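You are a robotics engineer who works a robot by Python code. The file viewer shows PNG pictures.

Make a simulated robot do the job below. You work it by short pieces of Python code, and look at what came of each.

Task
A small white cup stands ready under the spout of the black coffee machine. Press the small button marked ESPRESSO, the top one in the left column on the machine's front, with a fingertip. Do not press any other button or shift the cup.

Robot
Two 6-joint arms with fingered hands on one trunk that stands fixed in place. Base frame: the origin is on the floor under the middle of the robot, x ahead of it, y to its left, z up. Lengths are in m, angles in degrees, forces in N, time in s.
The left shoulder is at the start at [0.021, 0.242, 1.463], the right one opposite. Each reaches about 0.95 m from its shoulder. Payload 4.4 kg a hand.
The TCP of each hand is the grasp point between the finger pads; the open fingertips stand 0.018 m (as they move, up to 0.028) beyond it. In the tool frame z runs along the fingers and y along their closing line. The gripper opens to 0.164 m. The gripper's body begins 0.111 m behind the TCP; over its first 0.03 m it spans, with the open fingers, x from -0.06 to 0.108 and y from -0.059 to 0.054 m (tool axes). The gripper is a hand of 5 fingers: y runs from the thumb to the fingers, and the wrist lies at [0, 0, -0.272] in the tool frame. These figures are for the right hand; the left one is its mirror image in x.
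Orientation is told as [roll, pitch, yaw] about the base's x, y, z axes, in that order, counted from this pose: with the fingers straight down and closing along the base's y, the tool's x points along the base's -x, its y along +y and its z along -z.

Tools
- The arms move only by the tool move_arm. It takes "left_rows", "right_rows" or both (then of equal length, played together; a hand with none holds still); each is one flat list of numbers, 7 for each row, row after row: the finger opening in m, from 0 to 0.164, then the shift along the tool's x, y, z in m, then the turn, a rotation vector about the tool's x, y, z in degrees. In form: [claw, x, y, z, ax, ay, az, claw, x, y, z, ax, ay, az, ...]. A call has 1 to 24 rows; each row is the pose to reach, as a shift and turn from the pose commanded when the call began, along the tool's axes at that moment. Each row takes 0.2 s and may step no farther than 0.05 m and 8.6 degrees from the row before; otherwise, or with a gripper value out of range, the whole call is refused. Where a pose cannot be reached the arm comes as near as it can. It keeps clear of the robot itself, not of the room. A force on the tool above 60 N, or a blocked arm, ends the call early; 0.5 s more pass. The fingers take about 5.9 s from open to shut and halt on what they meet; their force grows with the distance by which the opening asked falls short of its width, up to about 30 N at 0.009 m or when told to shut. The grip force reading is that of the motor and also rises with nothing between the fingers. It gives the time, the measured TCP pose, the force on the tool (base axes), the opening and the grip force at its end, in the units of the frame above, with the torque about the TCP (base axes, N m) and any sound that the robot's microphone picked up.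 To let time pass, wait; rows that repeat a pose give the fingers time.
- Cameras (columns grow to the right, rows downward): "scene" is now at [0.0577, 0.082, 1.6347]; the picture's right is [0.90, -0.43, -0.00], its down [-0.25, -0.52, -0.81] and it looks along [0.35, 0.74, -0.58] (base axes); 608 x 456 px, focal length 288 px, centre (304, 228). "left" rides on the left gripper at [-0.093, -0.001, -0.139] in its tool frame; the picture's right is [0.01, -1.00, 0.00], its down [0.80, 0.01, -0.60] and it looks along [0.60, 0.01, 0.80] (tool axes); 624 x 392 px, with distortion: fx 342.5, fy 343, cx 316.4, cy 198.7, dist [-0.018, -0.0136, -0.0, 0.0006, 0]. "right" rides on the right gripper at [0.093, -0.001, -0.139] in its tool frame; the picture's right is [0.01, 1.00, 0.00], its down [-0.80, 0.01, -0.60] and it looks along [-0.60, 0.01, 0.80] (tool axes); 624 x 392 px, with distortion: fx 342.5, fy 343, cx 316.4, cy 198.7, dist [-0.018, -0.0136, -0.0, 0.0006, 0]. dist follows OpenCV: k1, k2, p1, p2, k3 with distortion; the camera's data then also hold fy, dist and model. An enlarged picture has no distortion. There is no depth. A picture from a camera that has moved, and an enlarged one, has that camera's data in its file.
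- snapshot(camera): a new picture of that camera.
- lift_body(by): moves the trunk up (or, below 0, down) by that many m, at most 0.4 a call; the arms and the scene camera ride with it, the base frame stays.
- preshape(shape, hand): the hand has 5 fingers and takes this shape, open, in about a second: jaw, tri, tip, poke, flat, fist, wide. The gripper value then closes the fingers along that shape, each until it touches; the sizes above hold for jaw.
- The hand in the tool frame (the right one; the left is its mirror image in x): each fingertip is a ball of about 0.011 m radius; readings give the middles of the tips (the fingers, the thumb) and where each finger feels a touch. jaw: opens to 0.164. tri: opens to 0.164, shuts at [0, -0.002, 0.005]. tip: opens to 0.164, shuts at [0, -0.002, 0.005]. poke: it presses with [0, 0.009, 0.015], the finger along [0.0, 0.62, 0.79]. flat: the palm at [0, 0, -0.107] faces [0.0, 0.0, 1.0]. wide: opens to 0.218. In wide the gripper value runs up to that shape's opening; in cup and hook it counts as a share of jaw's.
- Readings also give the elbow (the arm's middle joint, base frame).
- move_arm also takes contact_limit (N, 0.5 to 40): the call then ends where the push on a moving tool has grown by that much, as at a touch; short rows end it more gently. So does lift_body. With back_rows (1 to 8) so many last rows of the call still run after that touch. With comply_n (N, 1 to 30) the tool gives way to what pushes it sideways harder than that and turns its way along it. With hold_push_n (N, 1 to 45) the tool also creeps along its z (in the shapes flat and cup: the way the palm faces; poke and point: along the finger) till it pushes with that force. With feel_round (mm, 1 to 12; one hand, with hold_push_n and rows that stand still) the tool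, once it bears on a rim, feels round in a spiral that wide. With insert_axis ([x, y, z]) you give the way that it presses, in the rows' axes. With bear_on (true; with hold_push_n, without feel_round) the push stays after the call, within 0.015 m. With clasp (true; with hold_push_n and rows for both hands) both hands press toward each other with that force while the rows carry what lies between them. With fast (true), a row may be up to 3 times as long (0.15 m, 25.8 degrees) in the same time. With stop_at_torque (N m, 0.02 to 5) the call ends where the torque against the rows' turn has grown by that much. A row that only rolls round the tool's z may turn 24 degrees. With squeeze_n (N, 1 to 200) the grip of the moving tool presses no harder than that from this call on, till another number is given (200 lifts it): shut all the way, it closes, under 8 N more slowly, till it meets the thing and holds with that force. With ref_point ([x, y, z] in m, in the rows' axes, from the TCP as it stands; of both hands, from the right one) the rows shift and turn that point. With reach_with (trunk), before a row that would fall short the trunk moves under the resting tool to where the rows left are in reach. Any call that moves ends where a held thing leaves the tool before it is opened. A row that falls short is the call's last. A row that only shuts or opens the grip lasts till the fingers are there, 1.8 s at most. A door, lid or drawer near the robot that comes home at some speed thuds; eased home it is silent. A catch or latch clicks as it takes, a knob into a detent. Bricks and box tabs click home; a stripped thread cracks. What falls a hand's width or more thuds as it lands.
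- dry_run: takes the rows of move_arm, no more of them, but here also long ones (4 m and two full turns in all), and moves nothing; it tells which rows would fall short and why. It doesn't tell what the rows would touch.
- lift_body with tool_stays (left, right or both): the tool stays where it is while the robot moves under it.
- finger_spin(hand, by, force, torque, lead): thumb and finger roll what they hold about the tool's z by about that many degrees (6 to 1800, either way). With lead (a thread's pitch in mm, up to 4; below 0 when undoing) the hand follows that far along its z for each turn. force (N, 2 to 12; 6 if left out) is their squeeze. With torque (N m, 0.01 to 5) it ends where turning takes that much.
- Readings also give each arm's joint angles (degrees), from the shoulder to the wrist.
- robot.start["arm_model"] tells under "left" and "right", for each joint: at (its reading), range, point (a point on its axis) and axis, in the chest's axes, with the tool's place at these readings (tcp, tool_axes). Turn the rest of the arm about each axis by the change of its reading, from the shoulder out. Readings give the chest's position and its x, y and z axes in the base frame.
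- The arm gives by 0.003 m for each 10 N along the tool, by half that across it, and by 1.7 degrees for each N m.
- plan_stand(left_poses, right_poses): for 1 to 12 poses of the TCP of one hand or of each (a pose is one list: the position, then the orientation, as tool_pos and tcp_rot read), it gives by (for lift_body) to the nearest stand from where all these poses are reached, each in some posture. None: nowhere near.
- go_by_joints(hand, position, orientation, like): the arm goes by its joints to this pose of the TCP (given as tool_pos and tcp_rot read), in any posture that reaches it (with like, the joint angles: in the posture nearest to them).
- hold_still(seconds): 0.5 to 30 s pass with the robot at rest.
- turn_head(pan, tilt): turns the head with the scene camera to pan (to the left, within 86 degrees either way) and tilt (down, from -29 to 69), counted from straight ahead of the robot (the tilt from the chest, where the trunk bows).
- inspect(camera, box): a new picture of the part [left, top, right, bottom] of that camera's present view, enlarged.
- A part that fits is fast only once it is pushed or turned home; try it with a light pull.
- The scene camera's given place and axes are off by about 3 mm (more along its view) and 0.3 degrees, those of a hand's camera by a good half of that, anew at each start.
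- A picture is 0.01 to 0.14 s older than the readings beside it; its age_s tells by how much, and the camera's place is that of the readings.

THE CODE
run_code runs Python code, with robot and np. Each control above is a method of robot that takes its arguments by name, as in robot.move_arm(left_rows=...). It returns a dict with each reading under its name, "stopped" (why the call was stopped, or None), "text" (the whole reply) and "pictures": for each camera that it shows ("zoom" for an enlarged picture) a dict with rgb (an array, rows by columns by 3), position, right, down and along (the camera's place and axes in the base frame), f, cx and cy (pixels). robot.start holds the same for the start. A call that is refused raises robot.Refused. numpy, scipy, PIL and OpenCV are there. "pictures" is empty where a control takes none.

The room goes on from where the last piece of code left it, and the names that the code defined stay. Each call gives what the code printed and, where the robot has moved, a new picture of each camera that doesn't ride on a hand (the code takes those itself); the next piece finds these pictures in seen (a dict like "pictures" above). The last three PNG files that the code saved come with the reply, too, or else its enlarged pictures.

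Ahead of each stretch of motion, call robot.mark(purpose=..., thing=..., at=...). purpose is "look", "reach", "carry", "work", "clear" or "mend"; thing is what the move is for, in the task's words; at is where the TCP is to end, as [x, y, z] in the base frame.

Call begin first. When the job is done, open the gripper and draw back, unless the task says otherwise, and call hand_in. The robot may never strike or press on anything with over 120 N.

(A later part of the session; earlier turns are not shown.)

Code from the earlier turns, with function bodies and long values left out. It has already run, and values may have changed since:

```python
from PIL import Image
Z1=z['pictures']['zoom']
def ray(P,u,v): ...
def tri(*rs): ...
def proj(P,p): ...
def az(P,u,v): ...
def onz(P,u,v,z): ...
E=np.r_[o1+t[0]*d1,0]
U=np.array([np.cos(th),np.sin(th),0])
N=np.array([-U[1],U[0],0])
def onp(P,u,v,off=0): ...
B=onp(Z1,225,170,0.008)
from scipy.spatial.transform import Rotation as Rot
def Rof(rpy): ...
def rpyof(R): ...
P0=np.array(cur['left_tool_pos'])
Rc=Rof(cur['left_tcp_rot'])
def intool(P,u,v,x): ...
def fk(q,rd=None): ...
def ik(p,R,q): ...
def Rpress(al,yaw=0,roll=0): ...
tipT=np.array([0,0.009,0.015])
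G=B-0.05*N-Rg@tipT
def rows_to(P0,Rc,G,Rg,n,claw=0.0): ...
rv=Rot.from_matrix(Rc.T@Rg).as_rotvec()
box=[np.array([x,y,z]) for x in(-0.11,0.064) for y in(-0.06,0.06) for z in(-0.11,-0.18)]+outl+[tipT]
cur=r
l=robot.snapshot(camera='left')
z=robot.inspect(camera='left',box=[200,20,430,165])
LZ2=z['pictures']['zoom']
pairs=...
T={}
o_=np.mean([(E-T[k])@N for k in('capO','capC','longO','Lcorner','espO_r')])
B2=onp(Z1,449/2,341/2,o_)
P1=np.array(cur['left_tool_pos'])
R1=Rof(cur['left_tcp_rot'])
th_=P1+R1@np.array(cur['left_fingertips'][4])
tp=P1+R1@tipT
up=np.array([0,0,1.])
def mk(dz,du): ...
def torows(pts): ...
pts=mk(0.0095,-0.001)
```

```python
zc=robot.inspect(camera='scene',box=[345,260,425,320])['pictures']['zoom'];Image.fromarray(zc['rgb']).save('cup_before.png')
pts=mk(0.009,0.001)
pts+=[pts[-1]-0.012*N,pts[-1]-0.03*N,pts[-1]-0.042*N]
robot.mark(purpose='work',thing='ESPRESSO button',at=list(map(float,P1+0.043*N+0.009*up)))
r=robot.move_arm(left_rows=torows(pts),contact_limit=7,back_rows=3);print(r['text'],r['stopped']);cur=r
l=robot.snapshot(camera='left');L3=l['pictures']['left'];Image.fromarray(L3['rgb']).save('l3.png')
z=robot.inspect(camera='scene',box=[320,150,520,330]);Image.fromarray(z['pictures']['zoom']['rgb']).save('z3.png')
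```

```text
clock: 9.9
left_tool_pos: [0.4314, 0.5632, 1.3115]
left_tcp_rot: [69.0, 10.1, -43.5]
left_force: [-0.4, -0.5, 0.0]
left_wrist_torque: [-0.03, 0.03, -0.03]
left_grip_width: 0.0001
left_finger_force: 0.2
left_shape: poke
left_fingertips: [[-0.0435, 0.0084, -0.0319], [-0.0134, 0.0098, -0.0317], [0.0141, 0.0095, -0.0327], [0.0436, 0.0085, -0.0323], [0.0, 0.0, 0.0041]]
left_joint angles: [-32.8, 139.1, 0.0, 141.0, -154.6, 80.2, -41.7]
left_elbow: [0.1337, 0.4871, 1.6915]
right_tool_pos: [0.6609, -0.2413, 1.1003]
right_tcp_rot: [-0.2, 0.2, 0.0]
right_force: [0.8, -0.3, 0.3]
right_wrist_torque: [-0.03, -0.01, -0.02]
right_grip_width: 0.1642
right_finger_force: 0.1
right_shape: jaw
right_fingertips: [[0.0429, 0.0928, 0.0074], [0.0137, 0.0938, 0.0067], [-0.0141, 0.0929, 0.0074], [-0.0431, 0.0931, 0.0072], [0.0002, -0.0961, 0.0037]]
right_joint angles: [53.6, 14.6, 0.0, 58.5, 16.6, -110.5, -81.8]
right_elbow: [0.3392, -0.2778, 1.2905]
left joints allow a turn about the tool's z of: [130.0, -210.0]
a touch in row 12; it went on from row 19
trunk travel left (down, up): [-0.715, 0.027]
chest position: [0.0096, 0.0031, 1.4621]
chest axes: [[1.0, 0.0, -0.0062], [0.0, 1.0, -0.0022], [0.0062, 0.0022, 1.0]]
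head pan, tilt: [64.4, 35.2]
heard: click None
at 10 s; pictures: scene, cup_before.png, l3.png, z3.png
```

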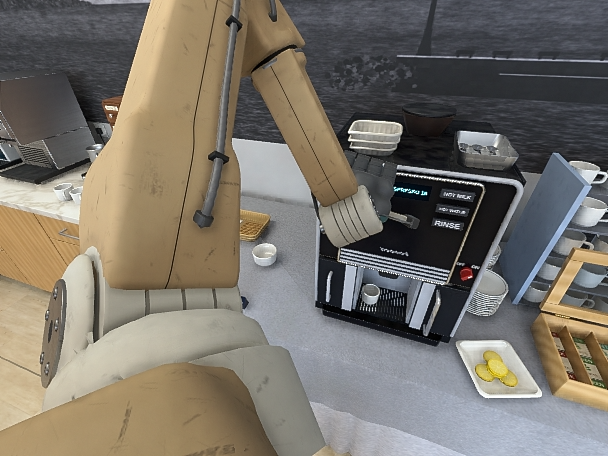

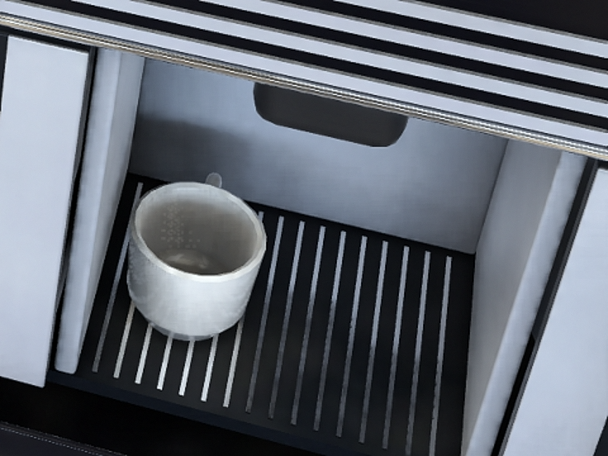

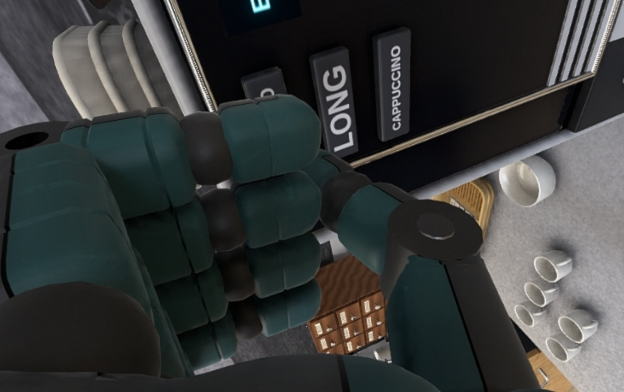

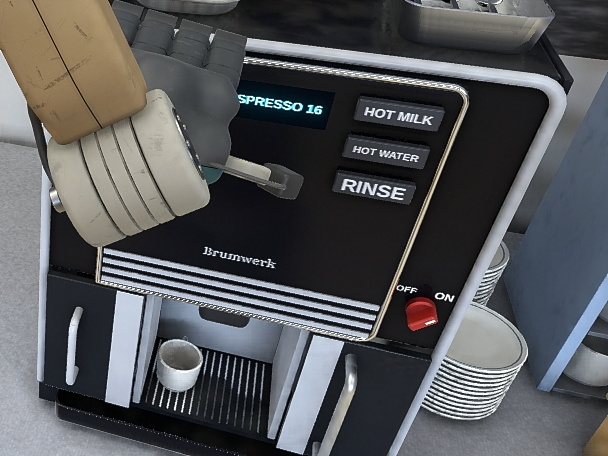

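```python
P2=np.array(cur['left_tool_pos']);R2=Rof(cur['left_tcp_rot'])
t=0.4
H=P0+(G-P0)*t-0.04*N+0.015*U+0.015*up;Rh=Rc@Rot.from_rotvec(rv*t).as_matrix()
rows2,ts2=rows_to(P2,R2,H,Rh,10)
q=np.array(cur['left_joint angles']);off2=P2-fk(q)[0];rv2=Rot.from_matrix(R2.T@Rh).as_rotvec()
for t in ts2:
    p=P2+(H-P2)*t;R=R2@Rot.from_rotvec(rv2*t).as_matrix()
    q,e=ik(p-off2,R,q);print(round(t,2),q.round(0),round(e,4),'gap',round(min((E-(p+R@b))@N for b in box)-0.022,3))
print('open gap',min((E-(H+Rh@np.array([x,0.105,0.018])))@N for x in(-.064,.064))-0.022,H)
print(robot.dry_run(left_rows=rows2)['text'])
```

```text
0.04 [ -29.  138.    0.  142. -150.   79.  -44.] 0.0 gap 0.042
0.12 [ -23.  138.    0.  142. -143.   77.  -47.] 0.0 gap 0.053
0.25 [ -15.  138.    0.  142. -130.   74.  -51.] 0.0 gap 0.068
0.38 [  -8.  141.    0.  141. -118.   71.  -54.] 0.0 gap 0.078
0.5 [  -3.  144.    0.  139. -105.   68.  -58.] 0.0 gap 0.085
0.62 [  1. 146.   0. 136. -93.  66. -63.] 0.0 gap 0.091
0.75 [  4. 149.   0. 132. -82.  65. -68.] 0.0 gap 0.097
0.88 [  6. 151.   0. 129. -71.  65. -73.] 0.0 gap 0.104
0.96 [  7. 152.   0. 126. -64.  67. -76.] 0.0 gap 0.109
1.0 [  7. 152.   0. 125. -61.  67. -77.] 0.0 gap 0.112
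open gap 0.059281202640963 [0.3783084  0.44282739 1.42604902]
left hand would fall short: row 8, 9, 10 (row 8: joint 2 at its end (1 is at the shoulder); short by 0.024 m and 6.0 degrees; no clear posture reaches the last pose from here; it does with the tool turned by [-14.0, 5.0, -1.0] degrees about the base axes; with reach_with the robot looks for a place from which the rows are in reach)
left fingertips at the last pose, as now bent (base frame): [[0.412, 0.422, 1.463], [0.385, 0.431, 1.461], [0.358, 0.44, 1.46], [0.331, 0.45, 1.459], [0.376, 0.444, 1.425]]
at 10 s; pictures: scene
```

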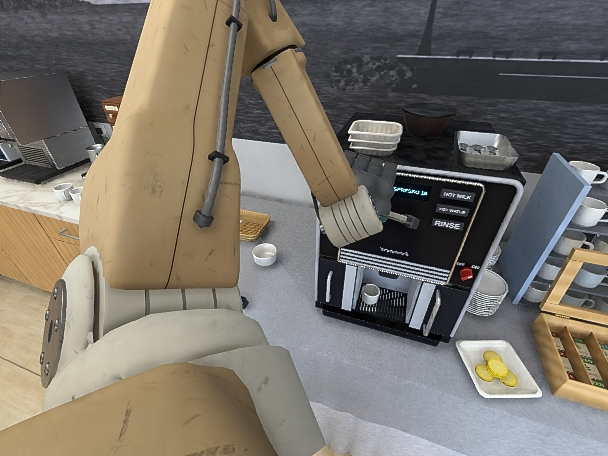

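```python
t=0.2
H=P0+(G-P0)*t-0.025*N-0.012*U;Rh=Rc@Rot.from_rotvec(rv*t).as_matrix()
rows2,ts2=rows_to(P2,R2,H,Rh,12)
q=np.array(cur['left_joint angles']);rv2=Rot.from_matrix(R2.T@Rh).as_rotvec()
for t in ts2:
    p=P2+(H-P2)*t;R=R2@Rot.from_rotvec(rv2*t).as_matrix()
    q,e=ik(p-off2,R,q);print(round(t,2),q.round(0),round(e,4),'gap',round(min((E-(p+R@b))@N for b in box)-0.022,3))
print('open gap',min((E-(H+Rh@np.array([x,0.105,0.018])))@N for x in(-.064,.064))-0.022,H)
print(robot.dry_run(left_rows=rows2)['text'])
```

```text
0.03 [ -29.  137.    0.  141. -150.   79.  -45.] 0.0 gap 0.042
0.1 [ -22.  135.    0.  142. -143.   78.  -50.] 0.0 gap 0.051
0.2 [ -13.  133.    0.  142. -131.   77.  -55.] 0.0 gap 0.064
0.3 [  -6.  132.    0.  140. -119.   77.  -60.] 0.0 gap 0.071
0.4 [   0.  133.    0.  138. -107.   76.  -63.] 0.0 gap 0.075
0.5 [  4. 135.   0. 135. -96.  75. -67.] 0.0 gap 0.079
0.6 [  7. 137.   0. 131. -86.  75. -70.] 0.0 gap 0.083
0.7 [  9. 138.   0. 127. -76.  76. -73.] 0.0 gap 0.088
0.8 [ 11. 140.   0. 123. -68.  77. -75.] 0.0 gap 0.094
0.9 [ 11. 140.   0. 119. -60.  80. -77.] 0.0 gap 0.101
0.97 [ 12. 140.   0. 116. -55.  81. -78.] 0.0 gap 0.104
1.0 [ 12. 140.   0. 115. -53.  82. -78.] 0.0 gap 0.104
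open gap 0.06700922591554798 [0.3577444  0.44485621 1.44732451]
every row is in reach
left fingertips at the last pose, as now bent (base frame): [[0.396, 0.438, 1.485], [0.367, 0.443, 1.483], [0.34, 0.448, 1.482], [0.311, 0.452, 1.481], [0.355, 0.445, 1.446]]
at 10 s; pictures: scene
```

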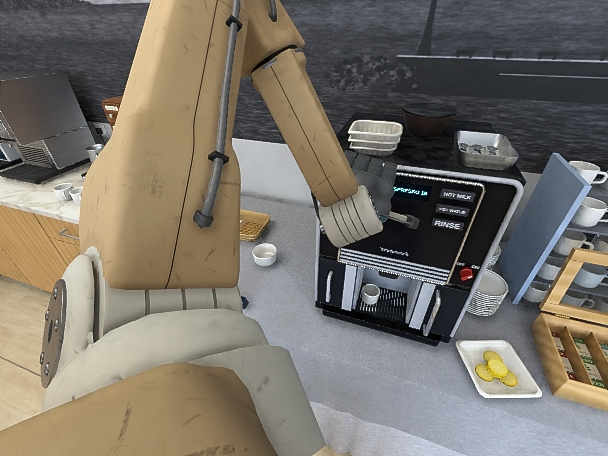

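```python
robot.mark(purpose='clear',thing='ESPRESSO button',at=list(map(float,H)))
r=robot.move_arm(left_rows=rows2);print(r['stopped'],r['left_tool_pos'],r['left_force'],r['text'][-150:])
if r['stopped'] is None:
    r=robot.preshape(shape='jaw',hand='left');print(r['text'])
z=robot.inspect(camera='scene',box=[320,140,530,350]);Image.fromarray(z['pictures']['zoom']['rgb']).save('z4.png')
zc=robot.inspect(camera='scene',box=[345,260,425,320])['pictures']['zoom'];Image.fromarray(zc['rgb']).save('cup_after.png')
```

```text
None [0.3555, 0.4428, 1.4495] [-0.1, -0.6, -0.6] 7]
chest position: [0.0085, 0.0015, 1.4618]
chest axes: [[1.0, 0.0, -0.0057], [0.0, 1.0, -0.0018], [0.0057, 0.0018, 1.0]]
head pan, tilt: [64.4, 35.2]
clock: 14.4
left_tool_pos: [0.3556, 0.4426, 1.4495]
left_tcp_rot: [14.1, -2.8, -9.8]
left_force: [0.5, -0.5, 0.1]
left_wrist_torque: [0.0, 0.01, 0.03]
left_grip_width: 0.1619
left_finger_force: 0.1
left_shape: jaw
left_fingertips: [[-0.0429, 0.0901, 0.0072], [-0.0136, 0.0902, 0.007], [0.0143, 0.09, 0.0065], [0.0431, 0.0904, 0.0068], [-0.0002, -0.0871, 0.007]]
left_joint angles: [14.7, 137.7, 0.0, 116.2, -55.3, 84.2, -76.2]
left_elbow: [0.0111, 0.4781, 1.7266]
right_tool_pos: [0.6608, -0.2421, 1.1002]
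right_tcp_rot: [-0.2, 0.2, 0.0]
right_force: [-0.4, 0.3, -0.6]
right_wrist_torque: [0.03, 0.0, -0.01]
right_grip_width: 0.1642
right_finger_force: 0.0
right_shape: jaw
right_fingertips: [[0.0429, 0.0928, 0.0074], [0.0137, 0.0938, 0.0067], [-0.0141, 0.0929, 0.0074], [-0.0431, 0.0931, 0.0072], [0.0002, -0.0961, 0.0037]]
right_joint angles: [53.7, 14.6, 0.0, 58.3, 16.7, -110.4, -81.9]
right_elbow: [0.3392, -0.2778, 1.2905]
trunk travel left (down, up): [-0.715, 0.027]
chest position: [0.0087, 0.0013, 1.4618]
chest axes: [[1.0, 0.0, -0.0058], [0.0, 1.0, -0.0016], [0.0058, 0.0016, 1.0]]
head pan, tilt: [64.4, 35.2]
at 14 s; pictures: scene, z4.png, cup_after.png
```

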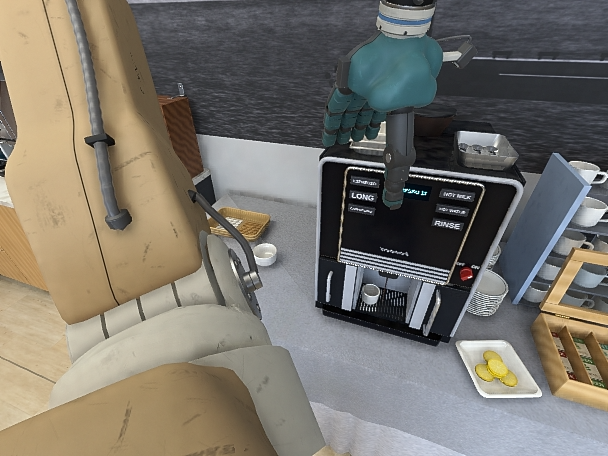

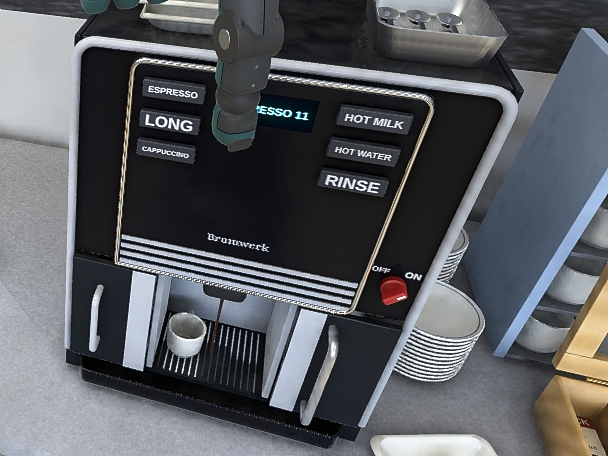

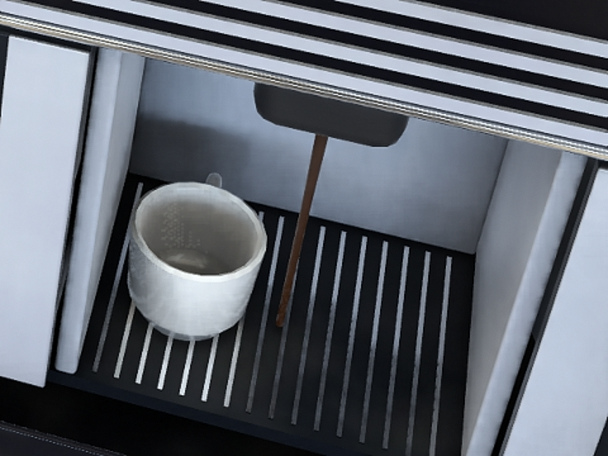

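```python
r=robot.hold_still(seconds=12);print(r['text'][-200:])
z=robot.inspect(camera='scene',box=[310,140,530,370]);Image.fromarray(z['pictures']['zoom']['rgb']).save('z5.png')
ze=robot.inspect(camera='scene',box=[345,260,425,320])['pictures']['zoom'];Image.fromarray(ze['rgb']).save('cup_end.png')
for zz in(0.81,0.83):print(np.linalg.norm(onz(zc,279,326,zz)-onz(zc,190,298,zz)))
```

```text
.2905]
trunk travel left (down, up): [-0.715, 0.027]
chest position: [0.0087, 0.0012, 1.4618]
chest axes: [[1.0, 0.0, -0.0058], [0.0, 1.0, -0.0016], [0.0058, 0.0016, 1.0]]
head pan, tilt: [64.4, 35.2]
0.04261543453265518
0.04158195727952906
at 26 s; pictures: scene, z5.png, cup_end.png
```

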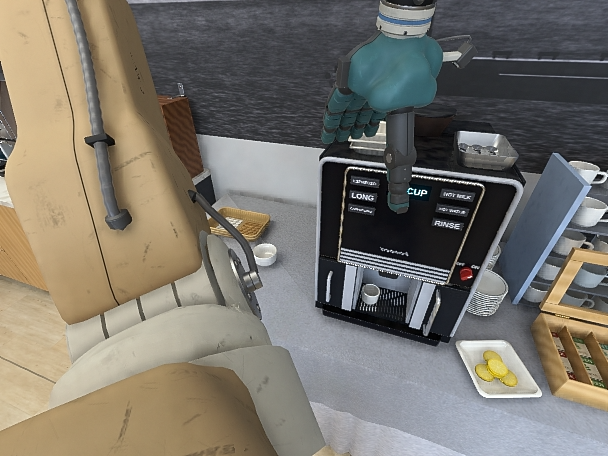

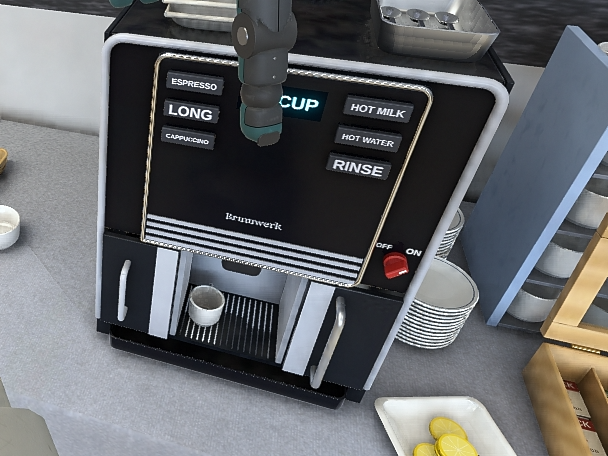

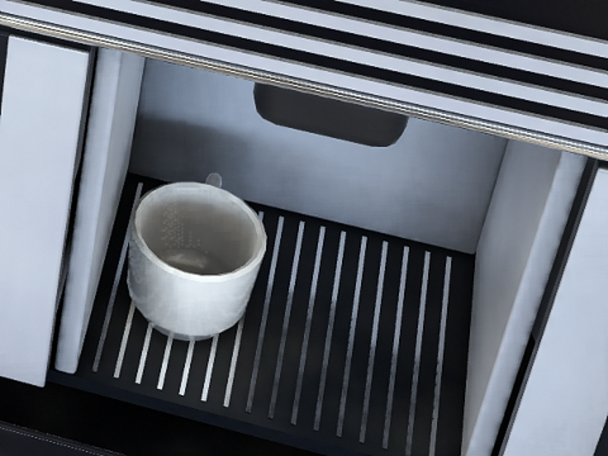

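Request:
hand_in()

```text
Handed in.
```

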